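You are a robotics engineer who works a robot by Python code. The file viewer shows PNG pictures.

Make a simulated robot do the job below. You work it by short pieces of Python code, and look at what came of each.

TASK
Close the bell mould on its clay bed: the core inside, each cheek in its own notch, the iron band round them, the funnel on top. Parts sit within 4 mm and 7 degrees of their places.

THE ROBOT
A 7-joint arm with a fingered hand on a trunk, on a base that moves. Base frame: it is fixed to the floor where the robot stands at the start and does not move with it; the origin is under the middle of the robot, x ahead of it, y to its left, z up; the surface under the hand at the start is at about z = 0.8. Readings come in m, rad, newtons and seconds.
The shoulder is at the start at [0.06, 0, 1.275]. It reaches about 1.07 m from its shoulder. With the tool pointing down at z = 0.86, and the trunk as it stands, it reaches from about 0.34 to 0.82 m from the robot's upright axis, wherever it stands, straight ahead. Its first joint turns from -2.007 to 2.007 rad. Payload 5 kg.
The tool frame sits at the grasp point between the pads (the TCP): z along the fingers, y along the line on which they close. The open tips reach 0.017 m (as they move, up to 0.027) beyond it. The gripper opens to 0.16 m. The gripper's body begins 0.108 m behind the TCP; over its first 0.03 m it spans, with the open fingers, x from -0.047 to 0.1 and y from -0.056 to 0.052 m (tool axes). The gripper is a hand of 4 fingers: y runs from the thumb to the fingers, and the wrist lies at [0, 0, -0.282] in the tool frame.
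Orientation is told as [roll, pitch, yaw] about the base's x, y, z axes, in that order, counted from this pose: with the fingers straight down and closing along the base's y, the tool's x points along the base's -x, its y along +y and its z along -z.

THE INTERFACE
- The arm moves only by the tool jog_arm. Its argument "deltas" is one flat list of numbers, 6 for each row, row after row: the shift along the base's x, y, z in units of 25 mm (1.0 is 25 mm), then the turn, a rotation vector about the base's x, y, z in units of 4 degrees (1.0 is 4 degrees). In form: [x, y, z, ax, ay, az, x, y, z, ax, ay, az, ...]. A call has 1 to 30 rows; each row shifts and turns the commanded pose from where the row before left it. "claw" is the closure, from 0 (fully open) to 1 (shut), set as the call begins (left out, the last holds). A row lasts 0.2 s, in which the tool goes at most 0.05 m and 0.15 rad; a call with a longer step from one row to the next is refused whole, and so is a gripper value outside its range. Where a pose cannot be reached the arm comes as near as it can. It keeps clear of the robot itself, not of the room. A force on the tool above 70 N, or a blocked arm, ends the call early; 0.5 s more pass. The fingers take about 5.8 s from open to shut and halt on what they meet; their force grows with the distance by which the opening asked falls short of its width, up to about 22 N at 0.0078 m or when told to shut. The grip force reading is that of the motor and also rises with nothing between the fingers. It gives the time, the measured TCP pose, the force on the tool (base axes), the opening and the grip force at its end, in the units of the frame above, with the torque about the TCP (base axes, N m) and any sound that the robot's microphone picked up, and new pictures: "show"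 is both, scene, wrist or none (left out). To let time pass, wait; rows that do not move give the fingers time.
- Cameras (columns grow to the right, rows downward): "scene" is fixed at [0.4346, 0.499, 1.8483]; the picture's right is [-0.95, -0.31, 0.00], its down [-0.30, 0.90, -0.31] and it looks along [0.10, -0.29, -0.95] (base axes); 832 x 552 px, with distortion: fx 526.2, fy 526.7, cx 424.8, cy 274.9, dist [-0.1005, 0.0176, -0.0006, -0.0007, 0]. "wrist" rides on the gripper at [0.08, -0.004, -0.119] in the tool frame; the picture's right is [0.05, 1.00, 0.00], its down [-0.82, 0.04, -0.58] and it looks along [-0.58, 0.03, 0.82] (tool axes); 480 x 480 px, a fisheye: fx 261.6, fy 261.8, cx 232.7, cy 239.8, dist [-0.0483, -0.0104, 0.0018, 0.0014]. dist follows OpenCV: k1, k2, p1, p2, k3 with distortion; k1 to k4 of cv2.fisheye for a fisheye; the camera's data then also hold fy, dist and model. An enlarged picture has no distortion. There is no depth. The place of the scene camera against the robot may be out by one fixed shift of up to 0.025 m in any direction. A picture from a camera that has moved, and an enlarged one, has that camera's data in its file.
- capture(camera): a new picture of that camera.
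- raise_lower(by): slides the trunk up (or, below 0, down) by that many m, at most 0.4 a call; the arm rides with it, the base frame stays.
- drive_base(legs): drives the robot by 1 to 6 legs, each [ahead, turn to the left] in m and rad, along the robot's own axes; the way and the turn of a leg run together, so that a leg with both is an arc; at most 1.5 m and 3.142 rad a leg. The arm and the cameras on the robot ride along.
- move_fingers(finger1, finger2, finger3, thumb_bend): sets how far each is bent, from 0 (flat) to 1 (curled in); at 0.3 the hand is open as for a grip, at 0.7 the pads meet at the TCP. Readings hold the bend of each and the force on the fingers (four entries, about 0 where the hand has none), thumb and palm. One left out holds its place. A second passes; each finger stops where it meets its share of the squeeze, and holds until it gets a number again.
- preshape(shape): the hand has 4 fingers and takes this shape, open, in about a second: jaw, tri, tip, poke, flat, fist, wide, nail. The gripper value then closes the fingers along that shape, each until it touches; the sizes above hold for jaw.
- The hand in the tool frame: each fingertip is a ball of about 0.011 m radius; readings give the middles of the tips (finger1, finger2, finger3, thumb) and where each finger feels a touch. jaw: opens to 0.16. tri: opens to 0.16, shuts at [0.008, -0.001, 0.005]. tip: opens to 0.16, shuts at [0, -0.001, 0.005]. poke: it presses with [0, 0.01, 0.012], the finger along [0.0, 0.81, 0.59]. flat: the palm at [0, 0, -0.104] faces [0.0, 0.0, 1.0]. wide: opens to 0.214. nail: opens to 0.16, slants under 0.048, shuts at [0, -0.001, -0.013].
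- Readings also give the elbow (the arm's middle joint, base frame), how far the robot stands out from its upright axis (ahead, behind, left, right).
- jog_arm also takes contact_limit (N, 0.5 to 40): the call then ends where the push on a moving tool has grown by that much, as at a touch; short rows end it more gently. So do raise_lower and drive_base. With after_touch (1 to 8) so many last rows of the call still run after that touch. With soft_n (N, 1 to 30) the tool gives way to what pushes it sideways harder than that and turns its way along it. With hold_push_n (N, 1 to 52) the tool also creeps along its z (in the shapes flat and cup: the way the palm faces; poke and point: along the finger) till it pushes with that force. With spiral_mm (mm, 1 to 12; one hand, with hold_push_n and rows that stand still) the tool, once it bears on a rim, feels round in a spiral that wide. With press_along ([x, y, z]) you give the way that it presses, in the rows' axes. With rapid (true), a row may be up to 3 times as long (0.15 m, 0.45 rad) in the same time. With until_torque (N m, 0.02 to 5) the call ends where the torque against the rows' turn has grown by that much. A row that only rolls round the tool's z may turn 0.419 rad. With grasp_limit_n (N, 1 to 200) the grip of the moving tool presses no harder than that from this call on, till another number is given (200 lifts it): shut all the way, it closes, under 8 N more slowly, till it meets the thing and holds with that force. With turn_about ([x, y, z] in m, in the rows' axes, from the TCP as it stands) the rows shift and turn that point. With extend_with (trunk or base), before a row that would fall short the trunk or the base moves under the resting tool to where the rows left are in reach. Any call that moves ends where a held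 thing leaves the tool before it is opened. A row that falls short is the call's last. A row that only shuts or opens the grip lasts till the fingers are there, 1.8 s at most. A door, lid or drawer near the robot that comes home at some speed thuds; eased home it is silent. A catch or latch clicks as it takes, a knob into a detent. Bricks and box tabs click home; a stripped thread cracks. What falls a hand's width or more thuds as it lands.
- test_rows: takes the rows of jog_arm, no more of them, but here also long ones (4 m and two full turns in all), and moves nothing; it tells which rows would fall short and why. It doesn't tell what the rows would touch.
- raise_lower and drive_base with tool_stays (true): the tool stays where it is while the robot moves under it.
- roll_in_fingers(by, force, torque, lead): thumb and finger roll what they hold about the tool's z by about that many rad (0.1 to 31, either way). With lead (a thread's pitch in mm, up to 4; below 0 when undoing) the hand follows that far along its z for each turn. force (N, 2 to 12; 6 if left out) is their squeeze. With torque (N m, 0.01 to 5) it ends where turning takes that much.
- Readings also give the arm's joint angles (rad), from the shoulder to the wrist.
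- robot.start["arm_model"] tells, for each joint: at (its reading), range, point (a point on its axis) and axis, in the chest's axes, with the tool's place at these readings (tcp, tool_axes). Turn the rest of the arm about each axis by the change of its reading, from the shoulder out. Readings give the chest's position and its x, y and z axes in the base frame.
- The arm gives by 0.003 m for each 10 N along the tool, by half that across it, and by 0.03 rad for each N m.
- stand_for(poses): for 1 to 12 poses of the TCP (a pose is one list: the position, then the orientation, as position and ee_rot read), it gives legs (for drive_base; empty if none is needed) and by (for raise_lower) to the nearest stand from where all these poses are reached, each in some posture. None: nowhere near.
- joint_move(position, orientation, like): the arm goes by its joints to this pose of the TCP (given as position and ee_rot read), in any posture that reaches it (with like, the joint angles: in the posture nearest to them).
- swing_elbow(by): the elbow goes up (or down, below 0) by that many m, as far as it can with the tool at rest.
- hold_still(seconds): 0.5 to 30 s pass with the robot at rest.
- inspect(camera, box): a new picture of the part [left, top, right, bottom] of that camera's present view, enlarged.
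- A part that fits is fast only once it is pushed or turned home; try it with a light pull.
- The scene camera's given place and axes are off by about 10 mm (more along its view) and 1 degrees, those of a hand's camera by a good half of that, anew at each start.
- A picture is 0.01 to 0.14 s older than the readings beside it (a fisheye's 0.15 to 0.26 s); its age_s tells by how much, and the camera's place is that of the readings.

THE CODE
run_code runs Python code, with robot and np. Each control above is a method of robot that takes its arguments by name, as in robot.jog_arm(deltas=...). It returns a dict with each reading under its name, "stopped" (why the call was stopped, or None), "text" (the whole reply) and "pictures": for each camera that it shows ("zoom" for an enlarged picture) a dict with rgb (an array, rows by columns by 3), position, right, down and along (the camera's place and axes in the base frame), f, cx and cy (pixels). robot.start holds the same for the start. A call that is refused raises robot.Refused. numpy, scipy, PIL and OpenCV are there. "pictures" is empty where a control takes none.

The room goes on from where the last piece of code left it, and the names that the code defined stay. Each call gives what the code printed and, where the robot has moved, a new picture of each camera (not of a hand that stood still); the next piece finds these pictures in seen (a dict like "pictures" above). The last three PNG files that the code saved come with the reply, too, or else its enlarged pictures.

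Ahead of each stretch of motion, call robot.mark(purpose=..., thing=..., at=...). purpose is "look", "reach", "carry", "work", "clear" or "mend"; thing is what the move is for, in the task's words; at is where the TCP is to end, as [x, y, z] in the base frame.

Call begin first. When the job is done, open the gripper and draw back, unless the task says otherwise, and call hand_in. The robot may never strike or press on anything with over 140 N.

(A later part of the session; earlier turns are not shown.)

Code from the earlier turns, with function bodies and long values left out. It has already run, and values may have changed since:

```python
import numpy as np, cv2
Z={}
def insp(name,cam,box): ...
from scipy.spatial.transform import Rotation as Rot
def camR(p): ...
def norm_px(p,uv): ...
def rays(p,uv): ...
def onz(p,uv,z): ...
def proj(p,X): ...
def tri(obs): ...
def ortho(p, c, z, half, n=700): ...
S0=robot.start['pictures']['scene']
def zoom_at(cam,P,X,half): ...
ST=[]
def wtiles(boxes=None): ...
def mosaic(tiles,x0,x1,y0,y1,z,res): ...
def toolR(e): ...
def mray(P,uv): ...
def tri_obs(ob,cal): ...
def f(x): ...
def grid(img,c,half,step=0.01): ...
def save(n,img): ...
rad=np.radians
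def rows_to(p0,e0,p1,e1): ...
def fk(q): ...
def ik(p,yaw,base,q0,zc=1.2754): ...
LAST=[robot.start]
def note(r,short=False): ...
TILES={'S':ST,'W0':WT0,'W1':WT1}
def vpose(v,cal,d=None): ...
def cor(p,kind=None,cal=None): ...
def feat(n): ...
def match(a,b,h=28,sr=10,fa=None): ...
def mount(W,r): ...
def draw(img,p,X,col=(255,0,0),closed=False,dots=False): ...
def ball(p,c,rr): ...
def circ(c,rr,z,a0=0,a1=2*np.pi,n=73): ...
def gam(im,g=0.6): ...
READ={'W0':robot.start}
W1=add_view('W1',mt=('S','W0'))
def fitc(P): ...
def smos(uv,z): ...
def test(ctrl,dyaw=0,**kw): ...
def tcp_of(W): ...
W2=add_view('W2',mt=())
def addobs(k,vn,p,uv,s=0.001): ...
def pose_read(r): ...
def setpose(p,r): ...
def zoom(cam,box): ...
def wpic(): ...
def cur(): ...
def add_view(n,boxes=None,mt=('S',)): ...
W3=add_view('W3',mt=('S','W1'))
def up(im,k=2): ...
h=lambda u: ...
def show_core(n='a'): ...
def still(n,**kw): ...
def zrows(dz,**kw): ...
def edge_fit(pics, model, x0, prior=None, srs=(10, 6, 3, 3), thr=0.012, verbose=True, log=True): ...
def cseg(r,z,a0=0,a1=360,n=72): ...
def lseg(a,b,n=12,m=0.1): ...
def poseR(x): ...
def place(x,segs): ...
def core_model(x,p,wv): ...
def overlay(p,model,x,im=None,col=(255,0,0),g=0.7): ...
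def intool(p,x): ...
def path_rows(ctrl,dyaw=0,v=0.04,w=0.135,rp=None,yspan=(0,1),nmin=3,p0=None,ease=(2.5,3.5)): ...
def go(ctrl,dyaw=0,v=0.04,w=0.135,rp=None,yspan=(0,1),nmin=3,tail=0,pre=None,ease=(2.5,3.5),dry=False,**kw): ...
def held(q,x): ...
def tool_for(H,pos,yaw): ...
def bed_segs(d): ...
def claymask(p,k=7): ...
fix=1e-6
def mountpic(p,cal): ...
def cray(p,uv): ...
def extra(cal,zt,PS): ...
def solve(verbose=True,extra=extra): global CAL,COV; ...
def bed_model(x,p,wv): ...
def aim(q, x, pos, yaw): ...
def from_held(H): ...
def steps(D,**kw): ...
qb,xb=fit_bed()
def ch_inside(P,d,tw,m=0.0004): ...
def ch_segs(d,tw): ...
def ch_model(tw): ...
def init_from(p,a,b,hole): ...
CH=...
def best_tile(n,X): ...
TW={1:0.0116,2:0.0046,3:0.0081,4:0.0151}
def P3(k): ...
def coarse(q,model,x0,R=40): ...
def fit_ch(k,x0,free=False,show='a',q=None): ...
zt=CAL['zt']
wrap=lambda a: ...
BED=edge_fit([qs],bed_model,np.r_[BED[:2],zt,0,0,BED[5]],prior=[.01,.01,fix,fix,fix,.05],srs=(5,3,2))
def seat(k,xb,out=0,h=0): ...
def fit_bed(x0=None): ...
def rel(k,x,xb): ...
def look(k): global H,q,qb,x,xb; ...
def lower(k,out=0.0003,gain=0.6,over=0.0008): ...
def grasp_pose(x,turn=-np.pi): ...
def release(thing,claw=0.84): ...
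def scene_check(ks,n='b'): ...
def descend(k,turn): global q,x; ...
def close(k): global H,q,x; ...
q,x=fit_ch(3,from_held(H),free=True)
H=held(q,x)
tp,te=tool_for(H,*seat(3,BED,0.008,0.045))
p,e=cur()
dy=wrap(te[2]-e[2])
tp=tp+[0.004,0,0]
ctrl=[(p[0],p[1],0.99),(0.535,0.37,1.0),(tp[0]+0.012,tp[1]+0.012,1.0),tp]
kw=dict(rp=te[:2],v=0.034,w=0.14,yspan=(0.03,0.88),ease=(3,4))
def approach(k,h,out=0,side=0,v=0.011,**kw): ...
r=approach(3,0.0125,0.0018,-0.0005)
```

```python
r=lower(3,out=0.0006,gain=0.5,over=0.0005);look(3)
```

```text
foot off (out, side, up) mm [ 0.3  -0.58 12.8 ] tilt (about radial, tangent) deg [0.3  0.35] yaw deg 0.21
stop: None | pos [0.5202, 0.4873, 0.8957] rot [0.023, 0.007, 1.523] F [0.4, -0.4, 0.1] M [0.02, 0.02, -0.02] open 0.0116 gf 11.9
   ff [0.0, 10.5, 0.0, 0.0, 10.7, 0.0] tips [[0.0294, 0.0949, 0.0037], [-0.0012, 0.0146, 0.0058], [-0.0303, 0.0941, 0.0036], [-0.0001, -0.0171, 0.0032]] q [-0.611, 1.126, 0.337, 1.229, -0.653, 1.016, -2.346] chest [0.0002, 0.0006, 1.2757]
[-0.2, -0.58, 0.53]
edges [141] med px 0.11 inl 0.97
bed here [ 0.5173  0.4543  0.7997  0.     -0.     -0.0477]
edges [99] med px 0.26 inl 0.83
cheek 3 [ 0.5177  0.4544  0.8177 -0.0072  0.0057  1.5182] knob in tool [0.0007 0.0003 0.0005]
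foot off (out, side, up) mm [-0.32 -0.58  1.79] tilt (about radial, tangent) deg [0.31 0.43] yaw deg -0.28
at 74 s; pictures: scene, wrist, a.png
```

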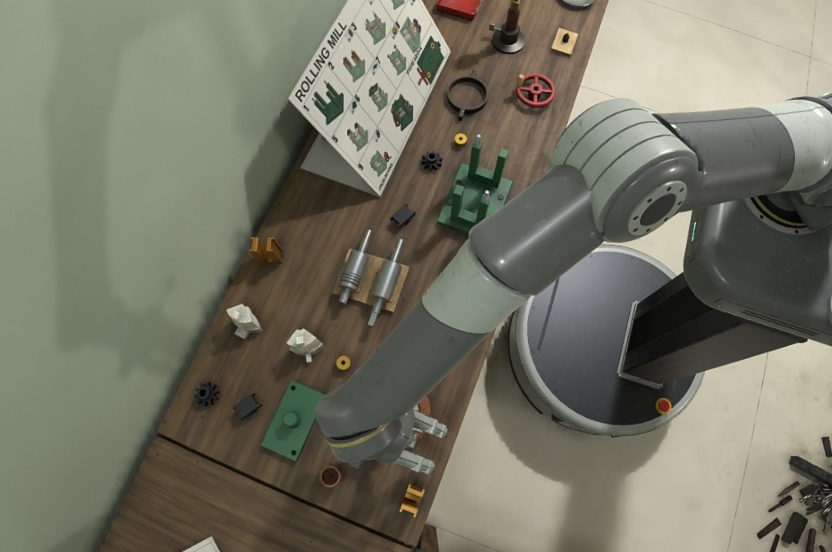

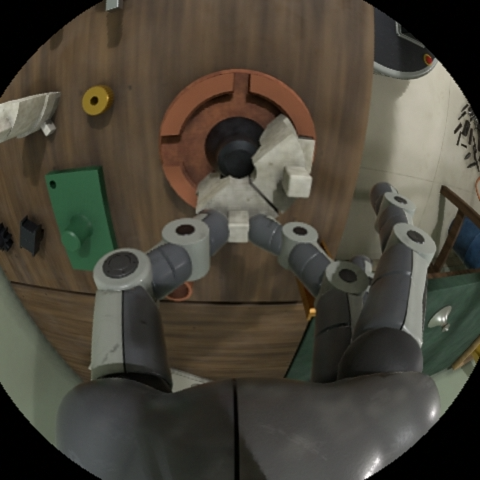

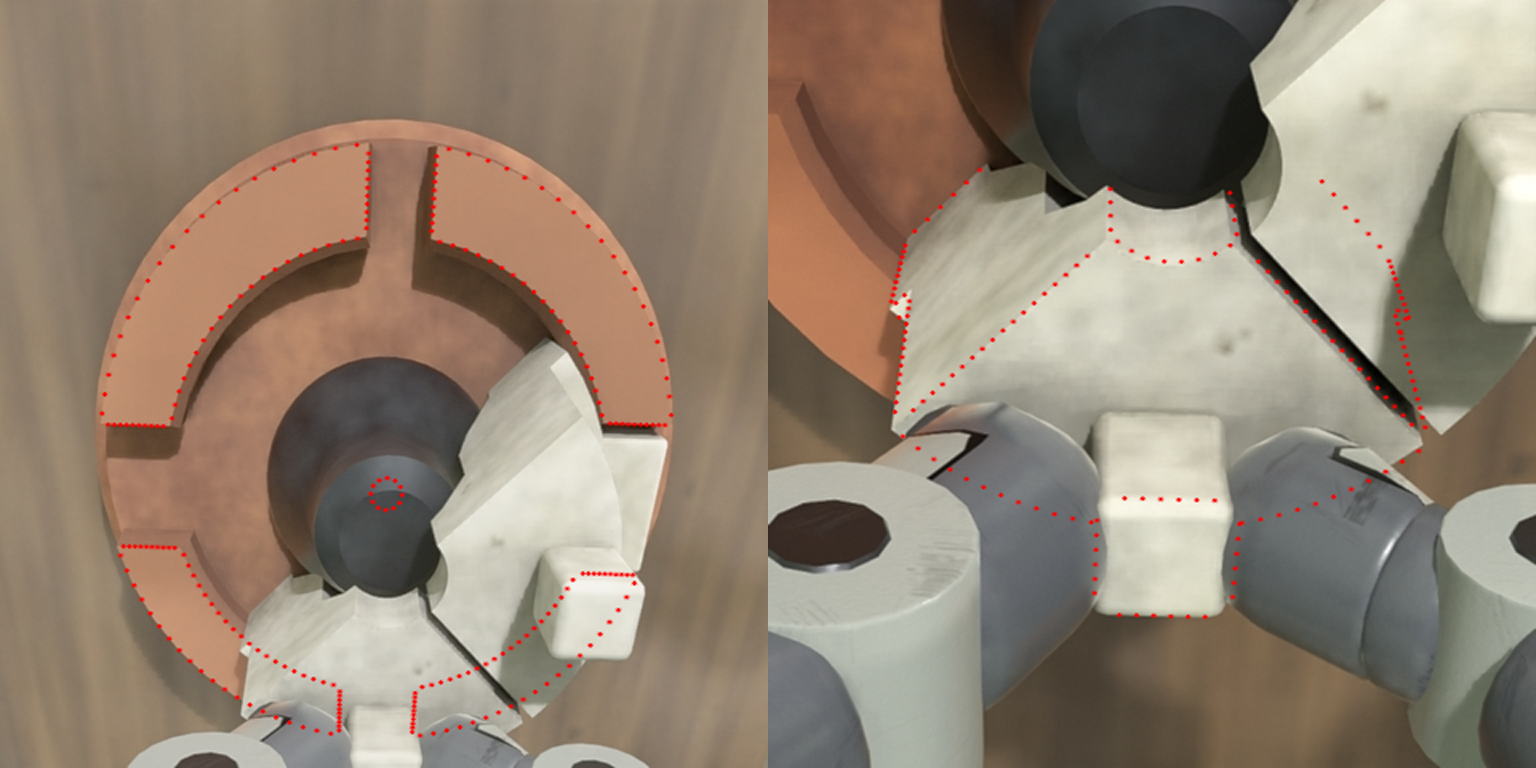

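```python
e1,e2=smos((300,40),zt),smos((900,76),zt);print('table back edge',e1,e2)
u=(e2-e1)/np.linalg.norm(e2-e1);nrm=np.array([-u[1],u[0],0]);print(nrm)
def wall(pics,g,s0=-0.2,s1=0.55,z0=0.72,z1=1.0,res=0.0006):
    ss,zz=np.meshgrid(np.arange(s0,s1,res),np.arange(z1,z0,-res))
    P=(e1*[1,1,0]+nrm*g+ss[...,None]*u+zz[...,None]*np.array([0,0,1.])).reshape(-1,3);out=np.zeros(ss.shape+(3,),np.uint8)
    for p in pics:
        uv=proj(p,P).reshape(ss.shape+(2,)).astype(np.float32);Hh,Ww=p['rgb'].shape[:2]
        ok=(uv[...,0]>1)&(uv[...,0]<Ww-2)&(uv[...,1]>1)&(uv[...,1]<Hh-2)&(((P-p['position'])@p['along']).reshape(ss.shape)>0)
        out[ok]=cv2.remap(p['rgb'],uv[...,0],uv[...,1],cv2.INTER_LINEAR)[ok]
    return out
W1c=cor(setpose(dict(W1),READ['W1']));W2c=cor(setpose(dict(W2),READ['W2']))
save('a',np.vstack([wall([cor(S0)]+[cor(p) for p in ST]+[cor(Z['hand1'])],0.03),wall([W1c]+[cor(p) for p in TILES['W1']],0.03),wall([cor(W3)]+[cor(p) for p in TILES['W3']],0.03)]))
```

```text
table back edge [0.9272 0.5019 0.7989] [0.9085 0.0942 0.7989]
[ 0.999  -0.0457  0.    ]
at 74 s; pictures: a.png
```

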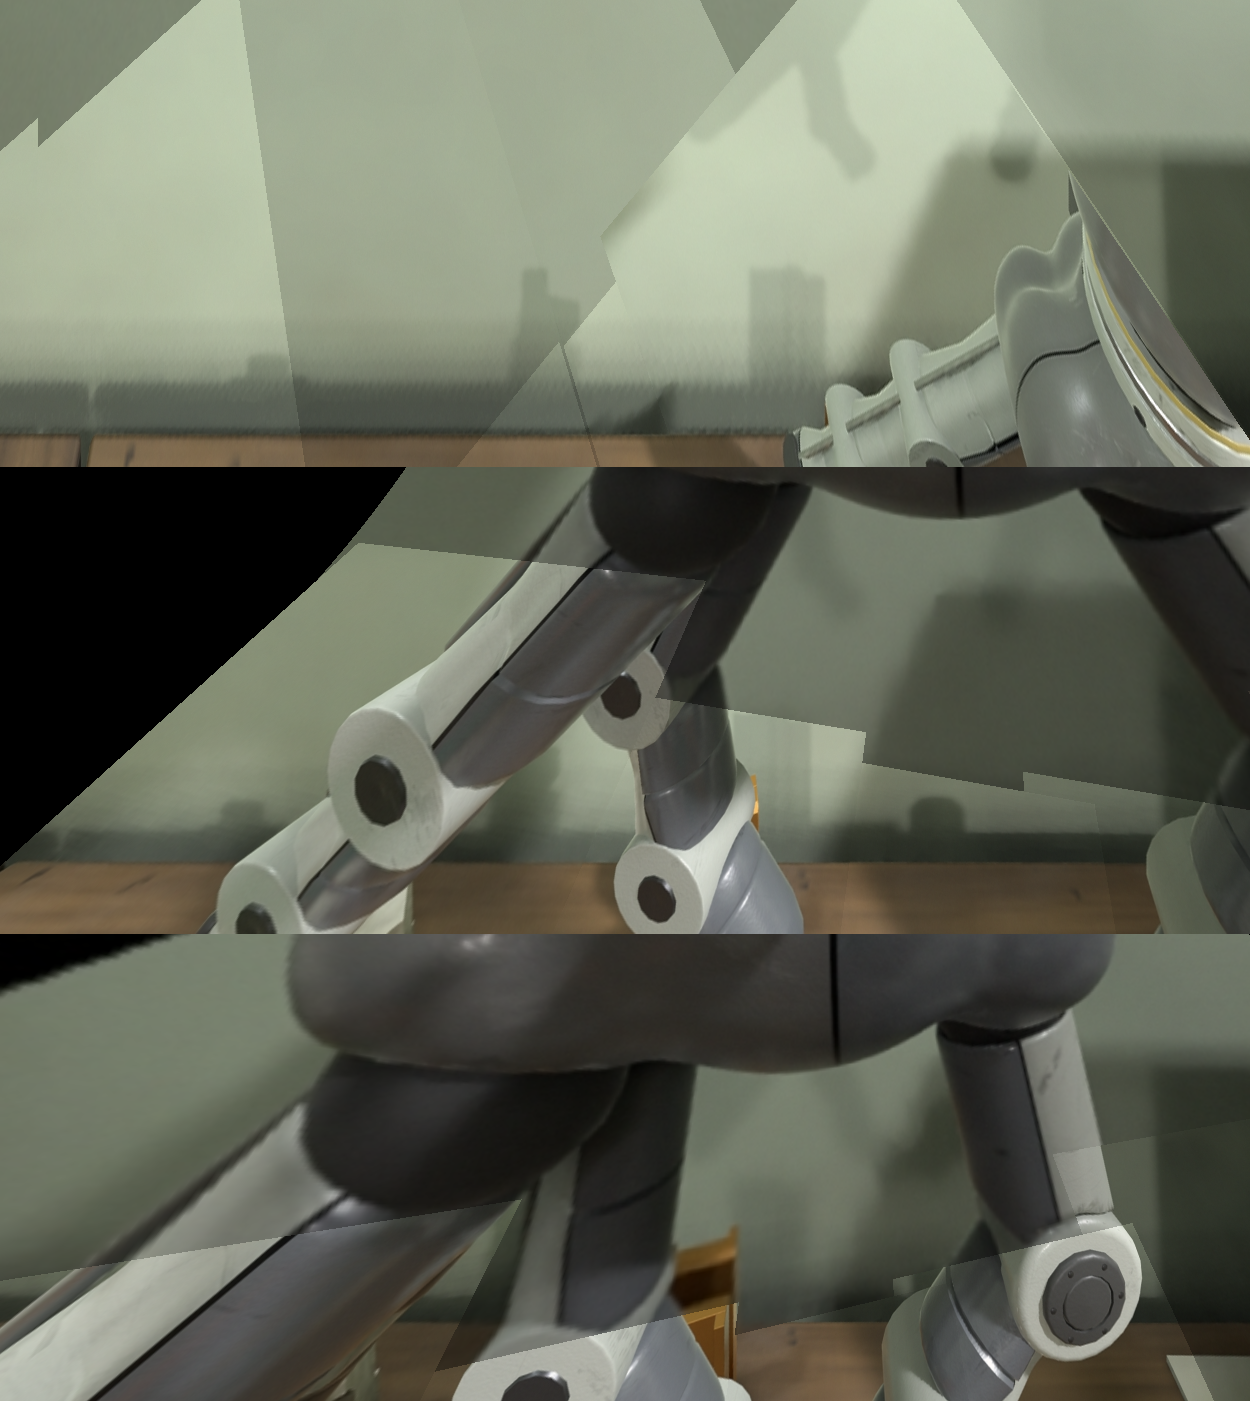

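```python
def wp(uv,g=0.03): return e1*[1,1,0]+nrm*g+(-0.2+uv[0]*0.0006)*u+np.array([0,0,1.0-uv[1]*0.0006])
Sc=cor(S0)
for a,b in(((270,355),(243,333)),((860,175),(842,145)),((955,148),(940,123))):
    X,e=tri([(Sc,proj(Sc,wp(a))[0]),(W1c,proj(W1c,wp(b))[0])]);print(X,e,'gap',(X-e1)@nrm)
for k,pp in((1,Z['ch12']),(2,Z['ch12'])):
    CH[k]=edge_fit([cor(pp)],ch_model(TW[k]),np.r_[CH[k][:2],zt,0,0,CH[k][5]],prior=[.005,.005,fix,fix,fix,.1],srs=(6,4,2));print(CH[k],grasp_pose(CH[k]),'from edge',(grasp_pose(CH[k])[0]-e1)@nrm)
qn=np.array(LAST[0]['joint angles'])
for dx in(0.14,0.16,0.18):
    for z in(0.88,0.99): print(dx,z,ik((0.852,0.386,z),rad(-5),(dx,0,0),qn))
print(LAST[0]['text'])
```

```text
[0.9458 0.5372 0.8138] [0.0004 0.0004] gap 0.01700625554558046
[0.9268 0.1949 0.924 ] [0.0001 0.0001] gap 0.013611621316192146
[0.9264 0.1387 0.9354] [0.0009 0.0009] gap 0.01587270667416887
edges [206] med px 0.13 inl 0.96
[ 0.8483  0.3543  0.7989 -0.     -0.      1.4814] (array([0.8523, 0.3853, 0.8786]), np.float64(-1.660164977599329)) from edge -0.06950861815893612
edges [238] med px 0.12 inl 0.98
[ 0.7336  0.3625  0.7989 -0.     -0.      2.0702] (array([0.7197, 0.3905, 0.8786]), np.float64(-1.0713514810570235)) from edge -0.20215219488683409
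0.14 0.88 (array([-0.4572,  1.4127,  0.2477,  0.6284, -0.6431,  1.3212, -1.2364]), np.float64(0.000393730738788856))
0.14 0.99 (array([-0.4515,  1.2217,  0.2354,  0.7209, -0.6502,  1.4424, -1.2817]), np.float64(0.00030509477189753716))
0.16 0.88 (array([-0.4472,  1.3331,  0.257 ,  0.7993, -0.6268,  1.2175, -1.1585]), np.float64(0.0001994330881592598))
0.16 0.99 (array([-0.4435,  1.1491,  0.2486,  0.8705, -0.631 ,  1.3527, -1.2139]), np.float64(0.0001725303063253969))
0.18 0.88 (array([-0.442 ,  1.2729,  0.266 ,  0.931 , -0.6191,  1.138 , -1.0929]), np.float64(0.00011017824717068342))
0.18 0.99 (array([-0.4386,  1.0903,  0.261 ,  0.9921, -0.6183,  1.281 , -1.1555]), np.float64(0.00010071190448412332))
time_s: 73.7
position: [0.5202, 0.4873, 0.8957]
ee_rot: [0.023, 0.007, 1.523]
force: [0.4, -0.4, 0.1]
mean force: [-0.2, -0.58, 0.53]
moment: [0.02, 0.02, -0.02]
opening: 0.0116
gripper_force: 11.9
shape: tip
bend: [0.27, 0.68, 0.26, 0.67]
finger forces: [0.0, 10.5, 0.0, 0.0, 10.7, 0.0]
fingertips: [[0.0294, 0.0949, 0.0037], [-0.0012, 0.0146, 0.0058], [-0.0303, 0.0941, 0.0036], [-0.0001, -0.0171, 0.0032]]
touch: [-, [-0.0003, 0.0071, 0.0056], -, [0.0001, -0.0077, 0.0043]]
joint angles: [-0.611, 1.126, 0.337, 1.229, -0.653, 1.016, -2.346]
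elbow: [0.3532, 0.2216, 1.4065]
joints allow a turn about the tool's z of: [6.283, -0.698]
trunk travel left (down, up): [-0.885, 0.105]
robot x, y, heading: [0.001, 0.0015, -0.0]
stands out: [0.597, 0.302, 0.555, 0.345]
chest position: [0.0002, 0.0006, 1.2757]
chest axes: [[1.0, 0.0, 0.0], [0.0, 1.0, -0.0002], [0.0, 0.0002, 1.0]]
at 74 s; pictures: none, as the robot has not moved
```

```python
for tcp,pts in(((0.7648,0.1686,0.9582),[(244,79),(232,120),(240,100)]),((0.7968,0.1567,0.8224),[(256,126),(248,152)]),((0.5202,0.4873,0.8957),[(316,408),(322,398),(328,448)])):
    w=np.array(tcp)+[0,0,0.282]
    for uv in pts:
        d=rays(Sc,uv)[0];X=Sc['position']+d*((w-Sc['position'])@d);print(uv,X-w,np.linalg.norm(X-w).round(3))
save('a',zoom('scene',[290,360,450,490])['rgb'])
```

```text
(244, 79) [ 0.0351 -0.0168  0.0341] 0.052
(232, 120) [0.0384 0.0302 0.0087] 0.05
(240, 100) [0.0351 0.0054 0.0196] 0.041
(256, 126) [ 0.0379 -0.0186  0.0319] 0.053
(248, 152) [0.0399 0.0186 0.0141] 0.046
(316, 408) [0.0565 0.006  0.0122] 0.058
(322, 398) [ 0.0543 -0.007   0.0117] 0.056
(328, 448) [0.0278 0.0434 0.0071] 0.052
at 74 s; pictures: a.png
```

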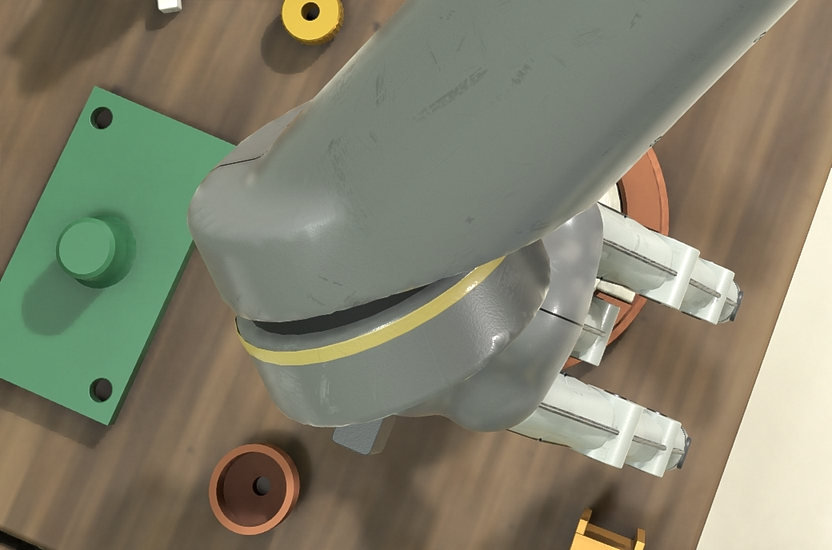

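```python
r=release('the cheek with the 16 mm tab');assert r['opening']>0.02
gp,gy=grasp_pose(CH[1],-np.pi/2);p,e=cur()
robot.mark(purpose='reach',thing='the cheek with the 23 mm tab',at=gp.tolist())
r=go([(p[0],p[1],0.95),(0.56,0.45,0.965)],rad(-40),rp=(0,0),yspan=(0.2,1),v=0.03,pre=[0.01],ease=(2,2))
r=note(robot.drive_base(legs=[[0.16,0.0]]));print(r['text'])
```

```text
stop: None | pos [0.5198, 0.4849, 0.8977] rot [0.024, 0.003, 1.525] F [-0.2, 0.6, 0.8] M [-0.02, 0.0, 0.0] open 0.0268 gf 0.0
   ff [0.0, 0.0, 0.0, 0.0, 0.0, 0.0] tips [[0.0299, 0.1252, -0.0148], [-0.0005, 0.0233, 0.006], [-0.0291, 0.1256, -0.015], [0.0007, -0.0255, 0.004]] q [-0.609, 1.119, 0.337, 1.236, -0.653, 1.014, -2.344] chest [0.0002, 0.0005, 1.2757]
stop: None | pos [0.5602, 0.453, 0.9653] rot [0.004, -0.001, 0.824] F [0.7, 0.5, -0.6] M [0.0, 0.02, -0.02] open 0.0268 gf 0.0
   ff [0.0, 0.0, 0.0, 0.1, 0.0, 0.0] tips [[0.0299, 0.1252, -0.0148], [-0.0005, 0.0233, 0.006], [-0.0291, 0.1256, -0.015], [0.0007, -0.0255, 0.004]] q [-0.62, 0.981, 0.194, 1.272, -0.485, 1.058, -1.827] chest [0.0004, 0.0006, 1.2756]
stop: None | pos [0.7194, 0.4521, 0.9636] rot [0.003, -0.001, 0.826] F [0.7, 0.0, 0.5] M [-0.02, -0.01, 0.02] open 0.0268 gf 0.0
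   ff [0.0, 0.0, 0.1, 0.0, 0.1, 0.0] tips [[0.0299, 0.1252, -0.0148], [-0.0005, 0.0233, 0.006], [-0.0291, 0.1256, -0.015], [0.0007, -0.0255, 0.004]] q [-0.62, 0.981, 0.194, 1.274, -0.487, 1.058, -1.827] chest [0.1591, 0.0007, 1.2753]
time_s: 79.5
position: [0.7194, 0.4521, 0.9636]
ee_rot: [0.003, -0.001, 0.826]
force: [0.7, 0.0, 0.5]
moment: [-0.02, -0.01, 0.02]
opening: 0.0268
gripper_force: 0.0
shape: tip
bend: [0.02, 0.64, 0.02, 0.63]
finger forces: [0.0, 0.0, 0.1, 0.0, 0.1, 0.0]
fingertips: [[0.0299, 0.1252, -0.0148], [-0.0005, 0.0233, 0.006], [-0.0291, 0.1256, -0.015], [0.0007, -0.0255, 0.004]]
joint angles: [-0.62, 0.981, 0.194, 1.274, -0.487, 1.058, -1.827]
elbow: [0.4925, 0.2035, 1.4584]
trunk travel left (down, up): [-0.884, 0.106]
robot x, y, heading: [0.1584, -0.0009, -0.001]
stands out: [0.629, 0.302, 0.577, 0.345]
chest position: [0.1591, 0.0007, 1.2753]
chest axes: [[1.0, -0.0007, 0.0003], [0.0007, 1.0, -0.0002], [-0.0003, 0.0002, 1.0]]
at 80 s; pictures: scene, wrist
```

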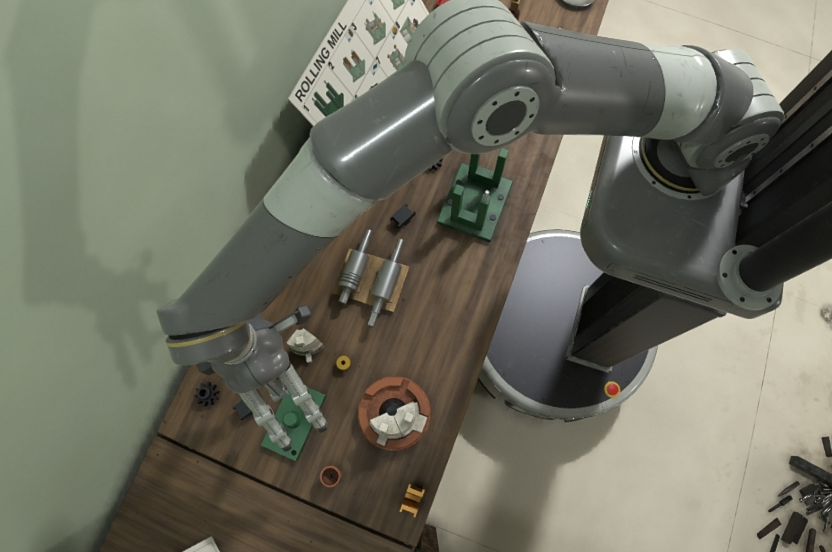

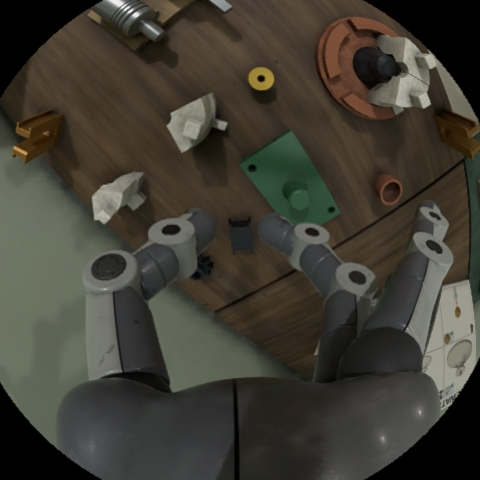

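```python
scene_check([4,3])
q,x=fit_ch(1,CH[1]);assert np.linalg.norm(x[:3]-CH[1][:3])<0.008
Z['fun6']=zoom('wrist',[360,160,420,220])
p,e=cur()
r=go([(gp[0],gp[1],0.955),gp+[0,0,0.026]],wrap(gy-e[2]),rp=(0,0),yspan=(0,0.7),v=0.03,ease=(2,4.5),tail=3)
q,x=fit_ch(1,CH[1])
```

```text
edges [222] med px 0.07 inl 1.0
bed [ 0.5182  0.4528  0.7989  0.     -0.     -0.0467]
4 foot off (out, side, up) mm [ 0.18 -0.82  0.  ] tilt (about radial, tangent) deg [ 0. -0.] yaw deg -0.33
3 foot off (out, side, up) mm [ 0.28 -0.75  0.  ] tilt (about radial, tangent) deg [-0.  0.] yaw deg -0.03
edges [181] med px 0.2 inl 0.94
cheek 1 [ 0.8476  0.3556  0.7986 -0.      0.      1.4799] knob in tool [-0.0411 -0.1406  0.0869]
stop: None | pos [0.8506, 0.3858, 0.9069] rot [-0.001, 0.004, -0.091] F [0.1, 0.4, 0.2] M [0.02, 0.0, -0.02] open 0.0268 gf 0.1
   ff [0.1, 0.0, 0.0, 0.1, 0.0, 0.0] tips [[0.0299, 0.1252, -0.0148], [-0.0005, 0.0233, 0.006], [-0.0291, 0.1256, -0.015], [0.0007, -0.0255, 0.004]] q [-0.546, 1.272, 0.009, 0.824, -0.349, 1.234, -1.269] chest [0.1594, 0.0007, 1.2753]
edges [177] med px 0.21 inl 0.87
cheek 1 [0.8484 0.3548 0.7994 0.     0.     1.479 ] knob in tool [-0.0007  0.0007  0.0298]
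at 82 s; pictures: scene, wrist, b.png, a.png
```

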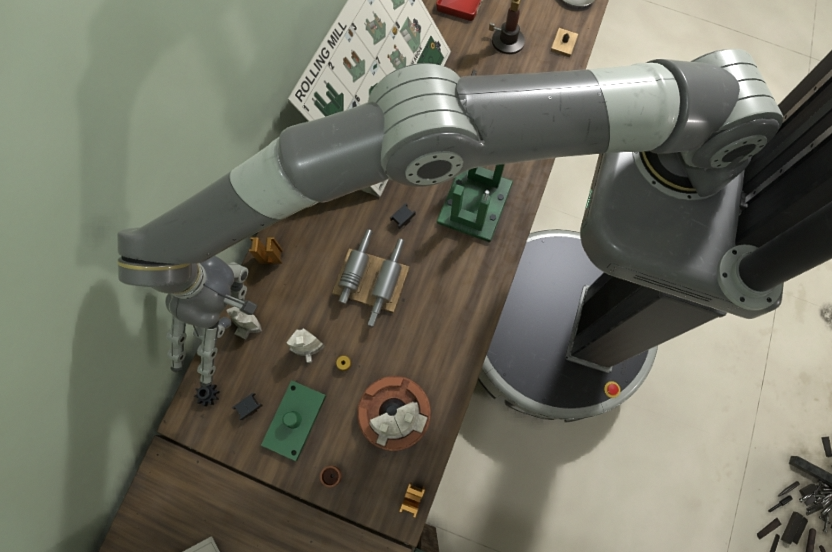

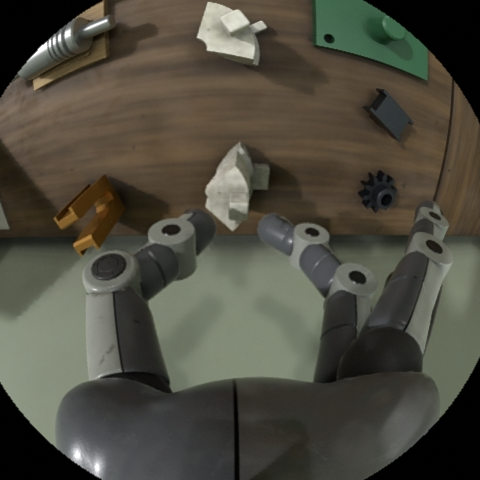

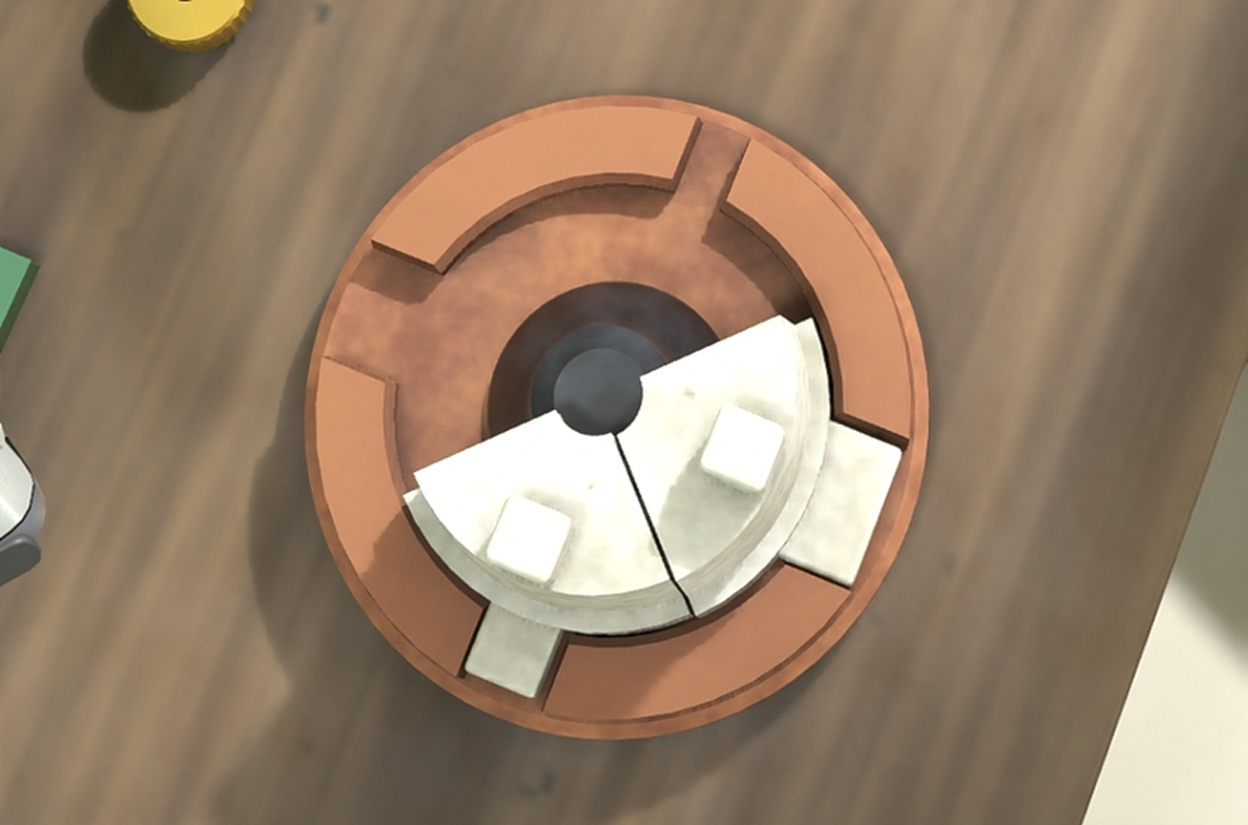

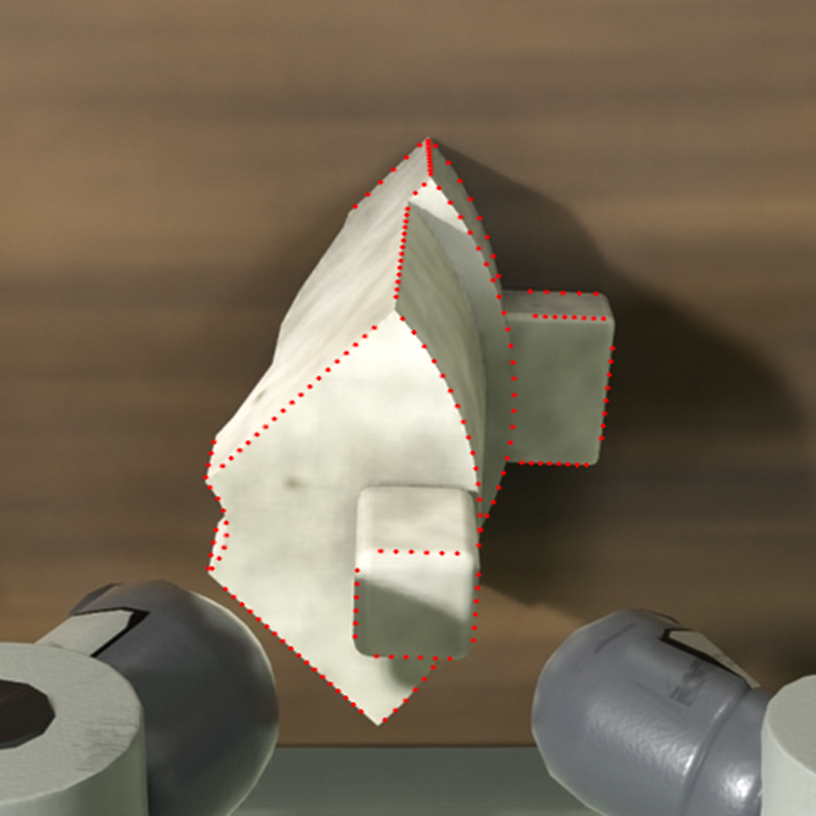

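```python
def grasp_pose(x,turn=-np.pi):
    yaw=x[5]+turn
    return x[:3]+poseR(x)@[0.0315,0,0.0799]+toolR([0,0,yaw])@[0,0.0007,0],yaw
kn=descend(1,-np.pi/2)
```

```text
stop: None | pos [0.8518, 0.3868, 0.879] rot [0.0, -0.004, -0.092] F [0.1, 0.5, 0.2] M [0.01, -0.02, 0.03] open 0.0268 gf 0.1
   ff [0.1, 0.0, 0.1, 0.0, 0.0, 0.0] tips [[0.0299, 0.1252, -0.0148], [-0.0005, 0.0233, 0.006], [-0.0291, 0.1256, -0.015], [0.0007, -0.0255, 0.004]] q [-0.545, 1.326, 0.01, 0.792, -0.344, 1.197, -1.253] chest [0.1594, 0.0007, 1.2753]
None
edges [161] med px 0.29 inl 0.84
cheek 1 [0.8476 0.3552 0.8001 0.     0.     1.4779] knob in tool [ 0.0012 -0.0002  0.0012]
at 84 s; pictures: scene, wrist, a.png
```

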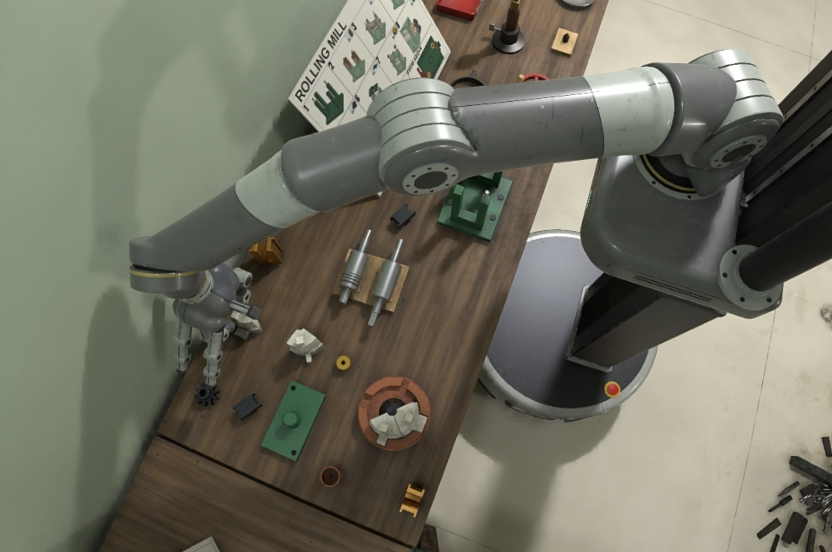

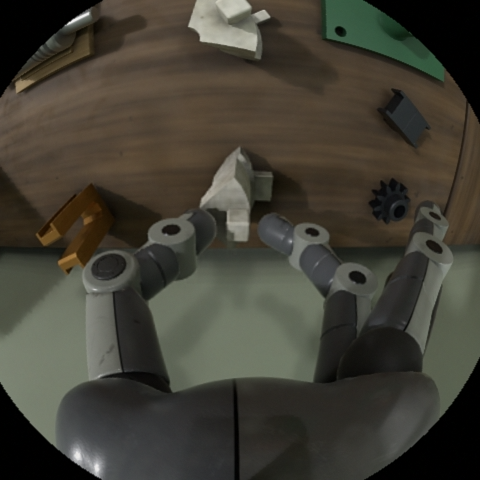

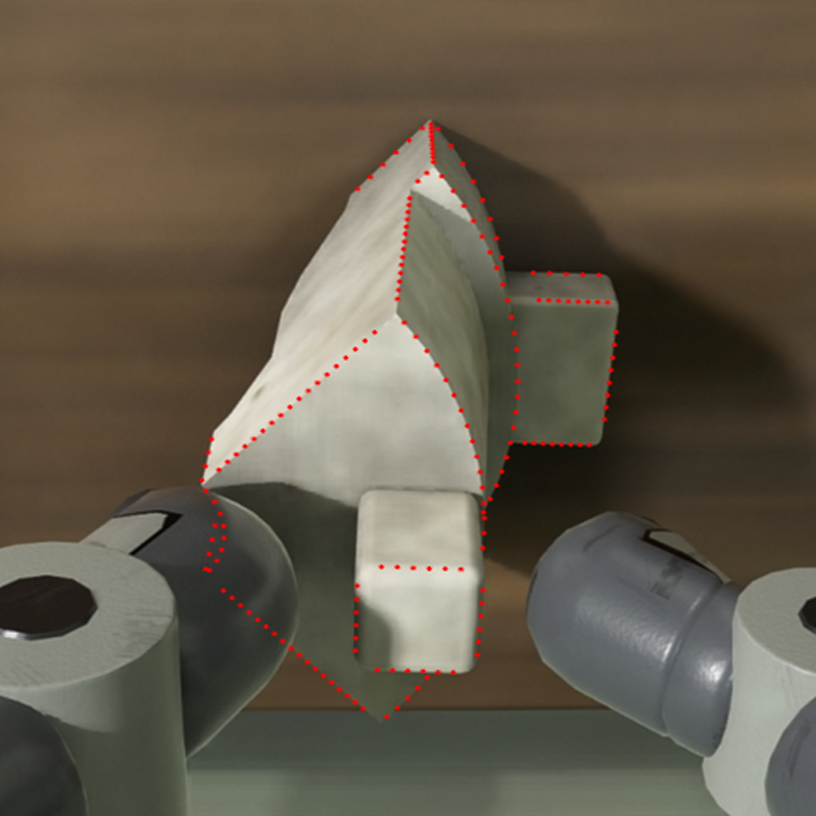

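```python
r=zrows([0.0004]+[0]*9,claw=1.0,grasp_limit_n=12);print(r.get('touch'),r.get('mean force'))
q,x=fit_ch(1,x,free=True);H=held(q,x)
```

```text
stop: None | pos [0.8508, 0.3862, 0.8779] rot [0.0, -0.004, -0.092] F [-0.1, 0.2, -0.7] M [0.0, 0.02, 0.01] open 0.0153 gf 12.5
   ff [0.0, 8.0, 0.0, 0.1, 8.9, 0.0] tips [[0.0297, 0.0948, 0.0041], [0.0004, 0.0136, 0.0041], [-0.0298, 0.0941, 0.0035], [0.0004, -0.019, 0.0026]] q [-0.545, 1.323, 0.012, 0.798, -0.342, 1.192, -1.251] chest [0.1595, 0.0008, 1.2753]
[None, [-0.0005, 0.0058, 0.0058], None, [-0.0004, -0.0107, 0.0039]] [0.12, 0.13, 0.0]
edges [117] med px 0.8 inl 0.59
cheek 1 [ 0.8473  0.3513  0.8013 -0.0256 -0.0118  1.4536] knob in tool [ 0.0006 -0.0015 -0.0003]
at 87 s; pictures: scene, wrist, a.png
```

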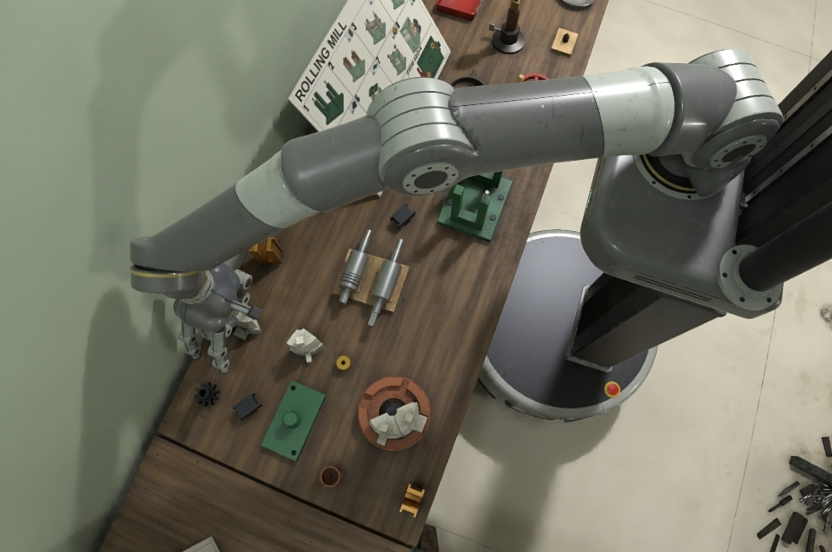

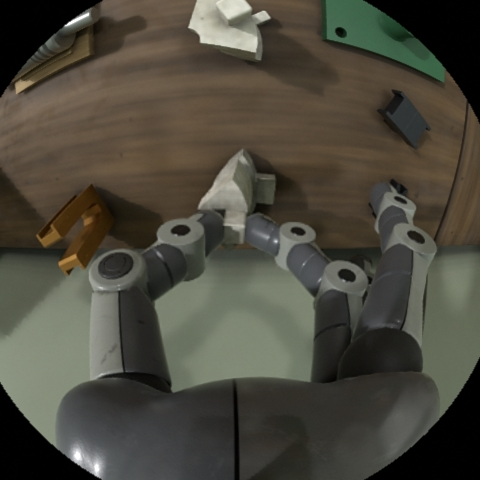

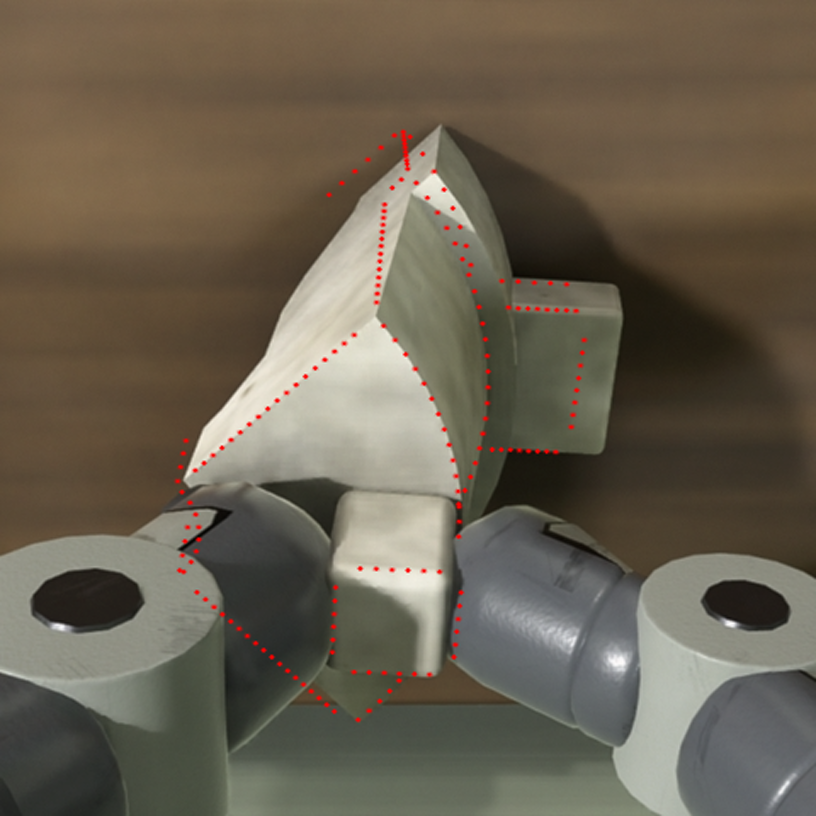

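```python
def score(q,model,x):
    g=q.get('_g')
    if g is None:
        a=cv2.GaussianBlur(np.log(q['rgb'].astype(np.float32)+12),(0,0),1.0);g=q['_g']=(cv2.Sobel(a,cv2.CV_32F,1,0)/8,cv2.Sobel(a,cv2.CV_32F,0,1)/8)
    P,D,vis=model(x,q,True);P,D=P[vis],D[vis];uv=proj(q,P);t=proj(q,P+D*1e-4)-uv;t/=np.linalg.norm(t,axis=1,keepdims=True)+1e-12;n=np.c_[-t[:,1],t[:,0]]
    w=np.clip(np.round(uv).astype(int),0,479);u_,v_=w.T
    s=np.linalg.norm(g[0][v_,u_]*n[:,:1]+g[1][v_,u_]*n[:,1:],axis=1)-np.linalg.norm(g[0][v_,u_]*t[:,:1]+g[1][v_,u_]*t[:,1:],axis=1)
    return np.clip(s,0,0.04).sum()
def to_x(p,R):
    rv=np.cross([0,0,1],R[:,2]);rv*=np.arcsin(np.linalg.norm(rv))/max(np.linalg.norm(rv),1e-12);Rz=Rot.from_rotvec(rv).as_matrix().T@R
    return np.r_[p,rv[:2],np.arctan2(Rz[1,0],Rz[0,0])]
def fit_multi(k,x0,q=None,tilts=(-0.09,-0.06,-0.03,0,0.03,0.06)):
    if q is None: q=zoom('wrist',[170,130,310,270])
    q=cor(q);m=ch_model(TW[k]);best=None
    for a in tilts:
        R=poseR(x0);kn=x0[:3]+R@[0.0317,0,0.074];R=R@Rot.from_euler('y',a).as_matrix();xx=coarse(q,m,to_x(kn-R@[0.0317,0,0.074],R))
        xx=edge_fit([q],m,xx,prior=[.004,.004,.002,.05,.05,.05],srs=(6,4,2.5,2.5),verbose=False);s=score(q,m,xx)
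        if best is None or s>best[0]: best=(s,xx)
    x=best[1];print('cheek',k,x,'score',best[0].round(2),'knob in tool',q['Rt'].T@(x[:3]+poseR(x)@[0.0317,0,0.0777]-q['tcp']))
    save('a',up(overlay(q,m,x,g=1.1),1.7));return q,x
q,x=fit_multi(1,CH[1]);H=held(q,x)
```

```text
cheek 1 [ 0.8476  0.3572  0.7984  0.0661 -0.0072  1.4721] score 5.86 knob in tool [ 0.0003 -0.0027 -0.0001]
at 87 s; pictures: a.png
```

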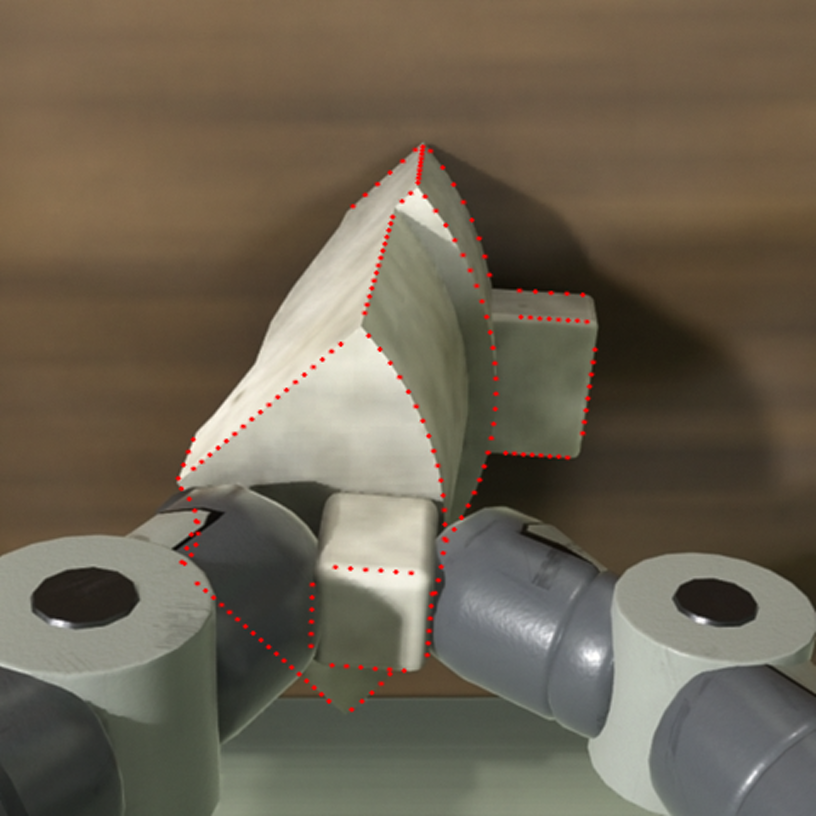

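```python
robot.mark(purpose='carry',thing='the cheek with the 23 mm tab',at=tool_for(H,*seat(1,BED))[0].tolist())
r=zrows([0.002,0.004,0.006,0.006,0.003,0,0]);print(r.get('touch'),r.get('mean force'))
q,x=fit_multi(1,from_held(H),tilts=(-0.06,-0.03,0,0.03,0.06))
H=held(q,x);s,a=seat(1,BED,0.008,0.045);tp,te=tool_for(H,s+[0,-0.004,0],a);p,e=cur();dy=wrap(te[2]-e[2]);print(tp,te,np.degrees(dy))
ctrl=[(p[0]-0.003,p[1],0.995),(0.70,0.41,0.995),(tp[0]+0.025,tp[1]-0.01,0.995),tp]
kw=dict(rp=te[:2],v=0.034,w=0.13,yspan=(0.25,0.9),ease=(3,4))
go(ctrl,dy,dry=True,**kw)
```

```text
stop: None | pos [0.8524, 0.3871, 0.8974] rot [0.002, -0.004, -0.092] F [0.9, -0.1, 0.0] M [0.01, 0.03, 0.02] open 0.0153 gf 12.1
   ff [0.0, 8.0, 0.0, 0.0, 8.8, 0.1] tips [[0.0297, 0.0948, 0.0041], [0.0004, 0.0136, 0.0041], [-0.0298, 0.0941, 0.0035], [0.0004, -0.019, 0.0026]] q [-0.545, 1.286, 0.01, 0.819, -0.349, 1.215, -1.26] chest [0.1595, 0.0008, 1.2753]
[None, [0.0003, 0.0051, 0.0056], None, [0.0004, -0.0105, 0.0036]] [-0.09, -0.06, -1.1]
cheek 1 [ 0.8492  0.358   0.8179  0.0639 -0.0066  1.4721] score 5.68 knob in tool [ 0.0003 -0.0027 -0.0001]
[0.5608 0.4465 0.9374] [-0.0622 -0.0033 -1.6104] -86.9985798331026
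19 [[  0.852   0.387   0.908  -5.271]
 [  0.849   0.387   0.929  -5.271]
 [  0.839   0.389   0.96   -5.271]
 [  0.818   0.392   0.984  -5.355]
 [  0.799   0.395   0.992 -12.419]
 [  0.779   0.398   0.995 -19.482]
 [  0.759   0.401   0.995 -26.546]
 [  0.739   0.404   0.995 -33.61 ]
 [  0.719   0.408   0.995 -40.674]
 [  0.699   0.411   0.995 -47.737]
 [  0.679   0.415   0.995 -54.801]
 [  0.659   0.42    0.995 -61.865]
 [  0.639   0.424   0.995 -68.928]
 [  0.62    0.429   0.992 -75.992]
 [  0.601   0.434   0.985 -83.056]
 [  0.585   0.438   0.974 -90.119]
 [  0.572   0.442   0.958 -92.283]
 [  0.564   0.445   0.945 -92.283]
 [  0.561   0.446   0.937 -92.283]]
every row is in reach
fingertips at the last pose, as now bent (base frame): [[0.656, 0.473, 0.929], [0.573, 0.446, 0.933], [0.653, 0.413, 0.929], [0.541, 0.447, 0.937]]
at 89 s; pictures: scene, wrist, a.png
```

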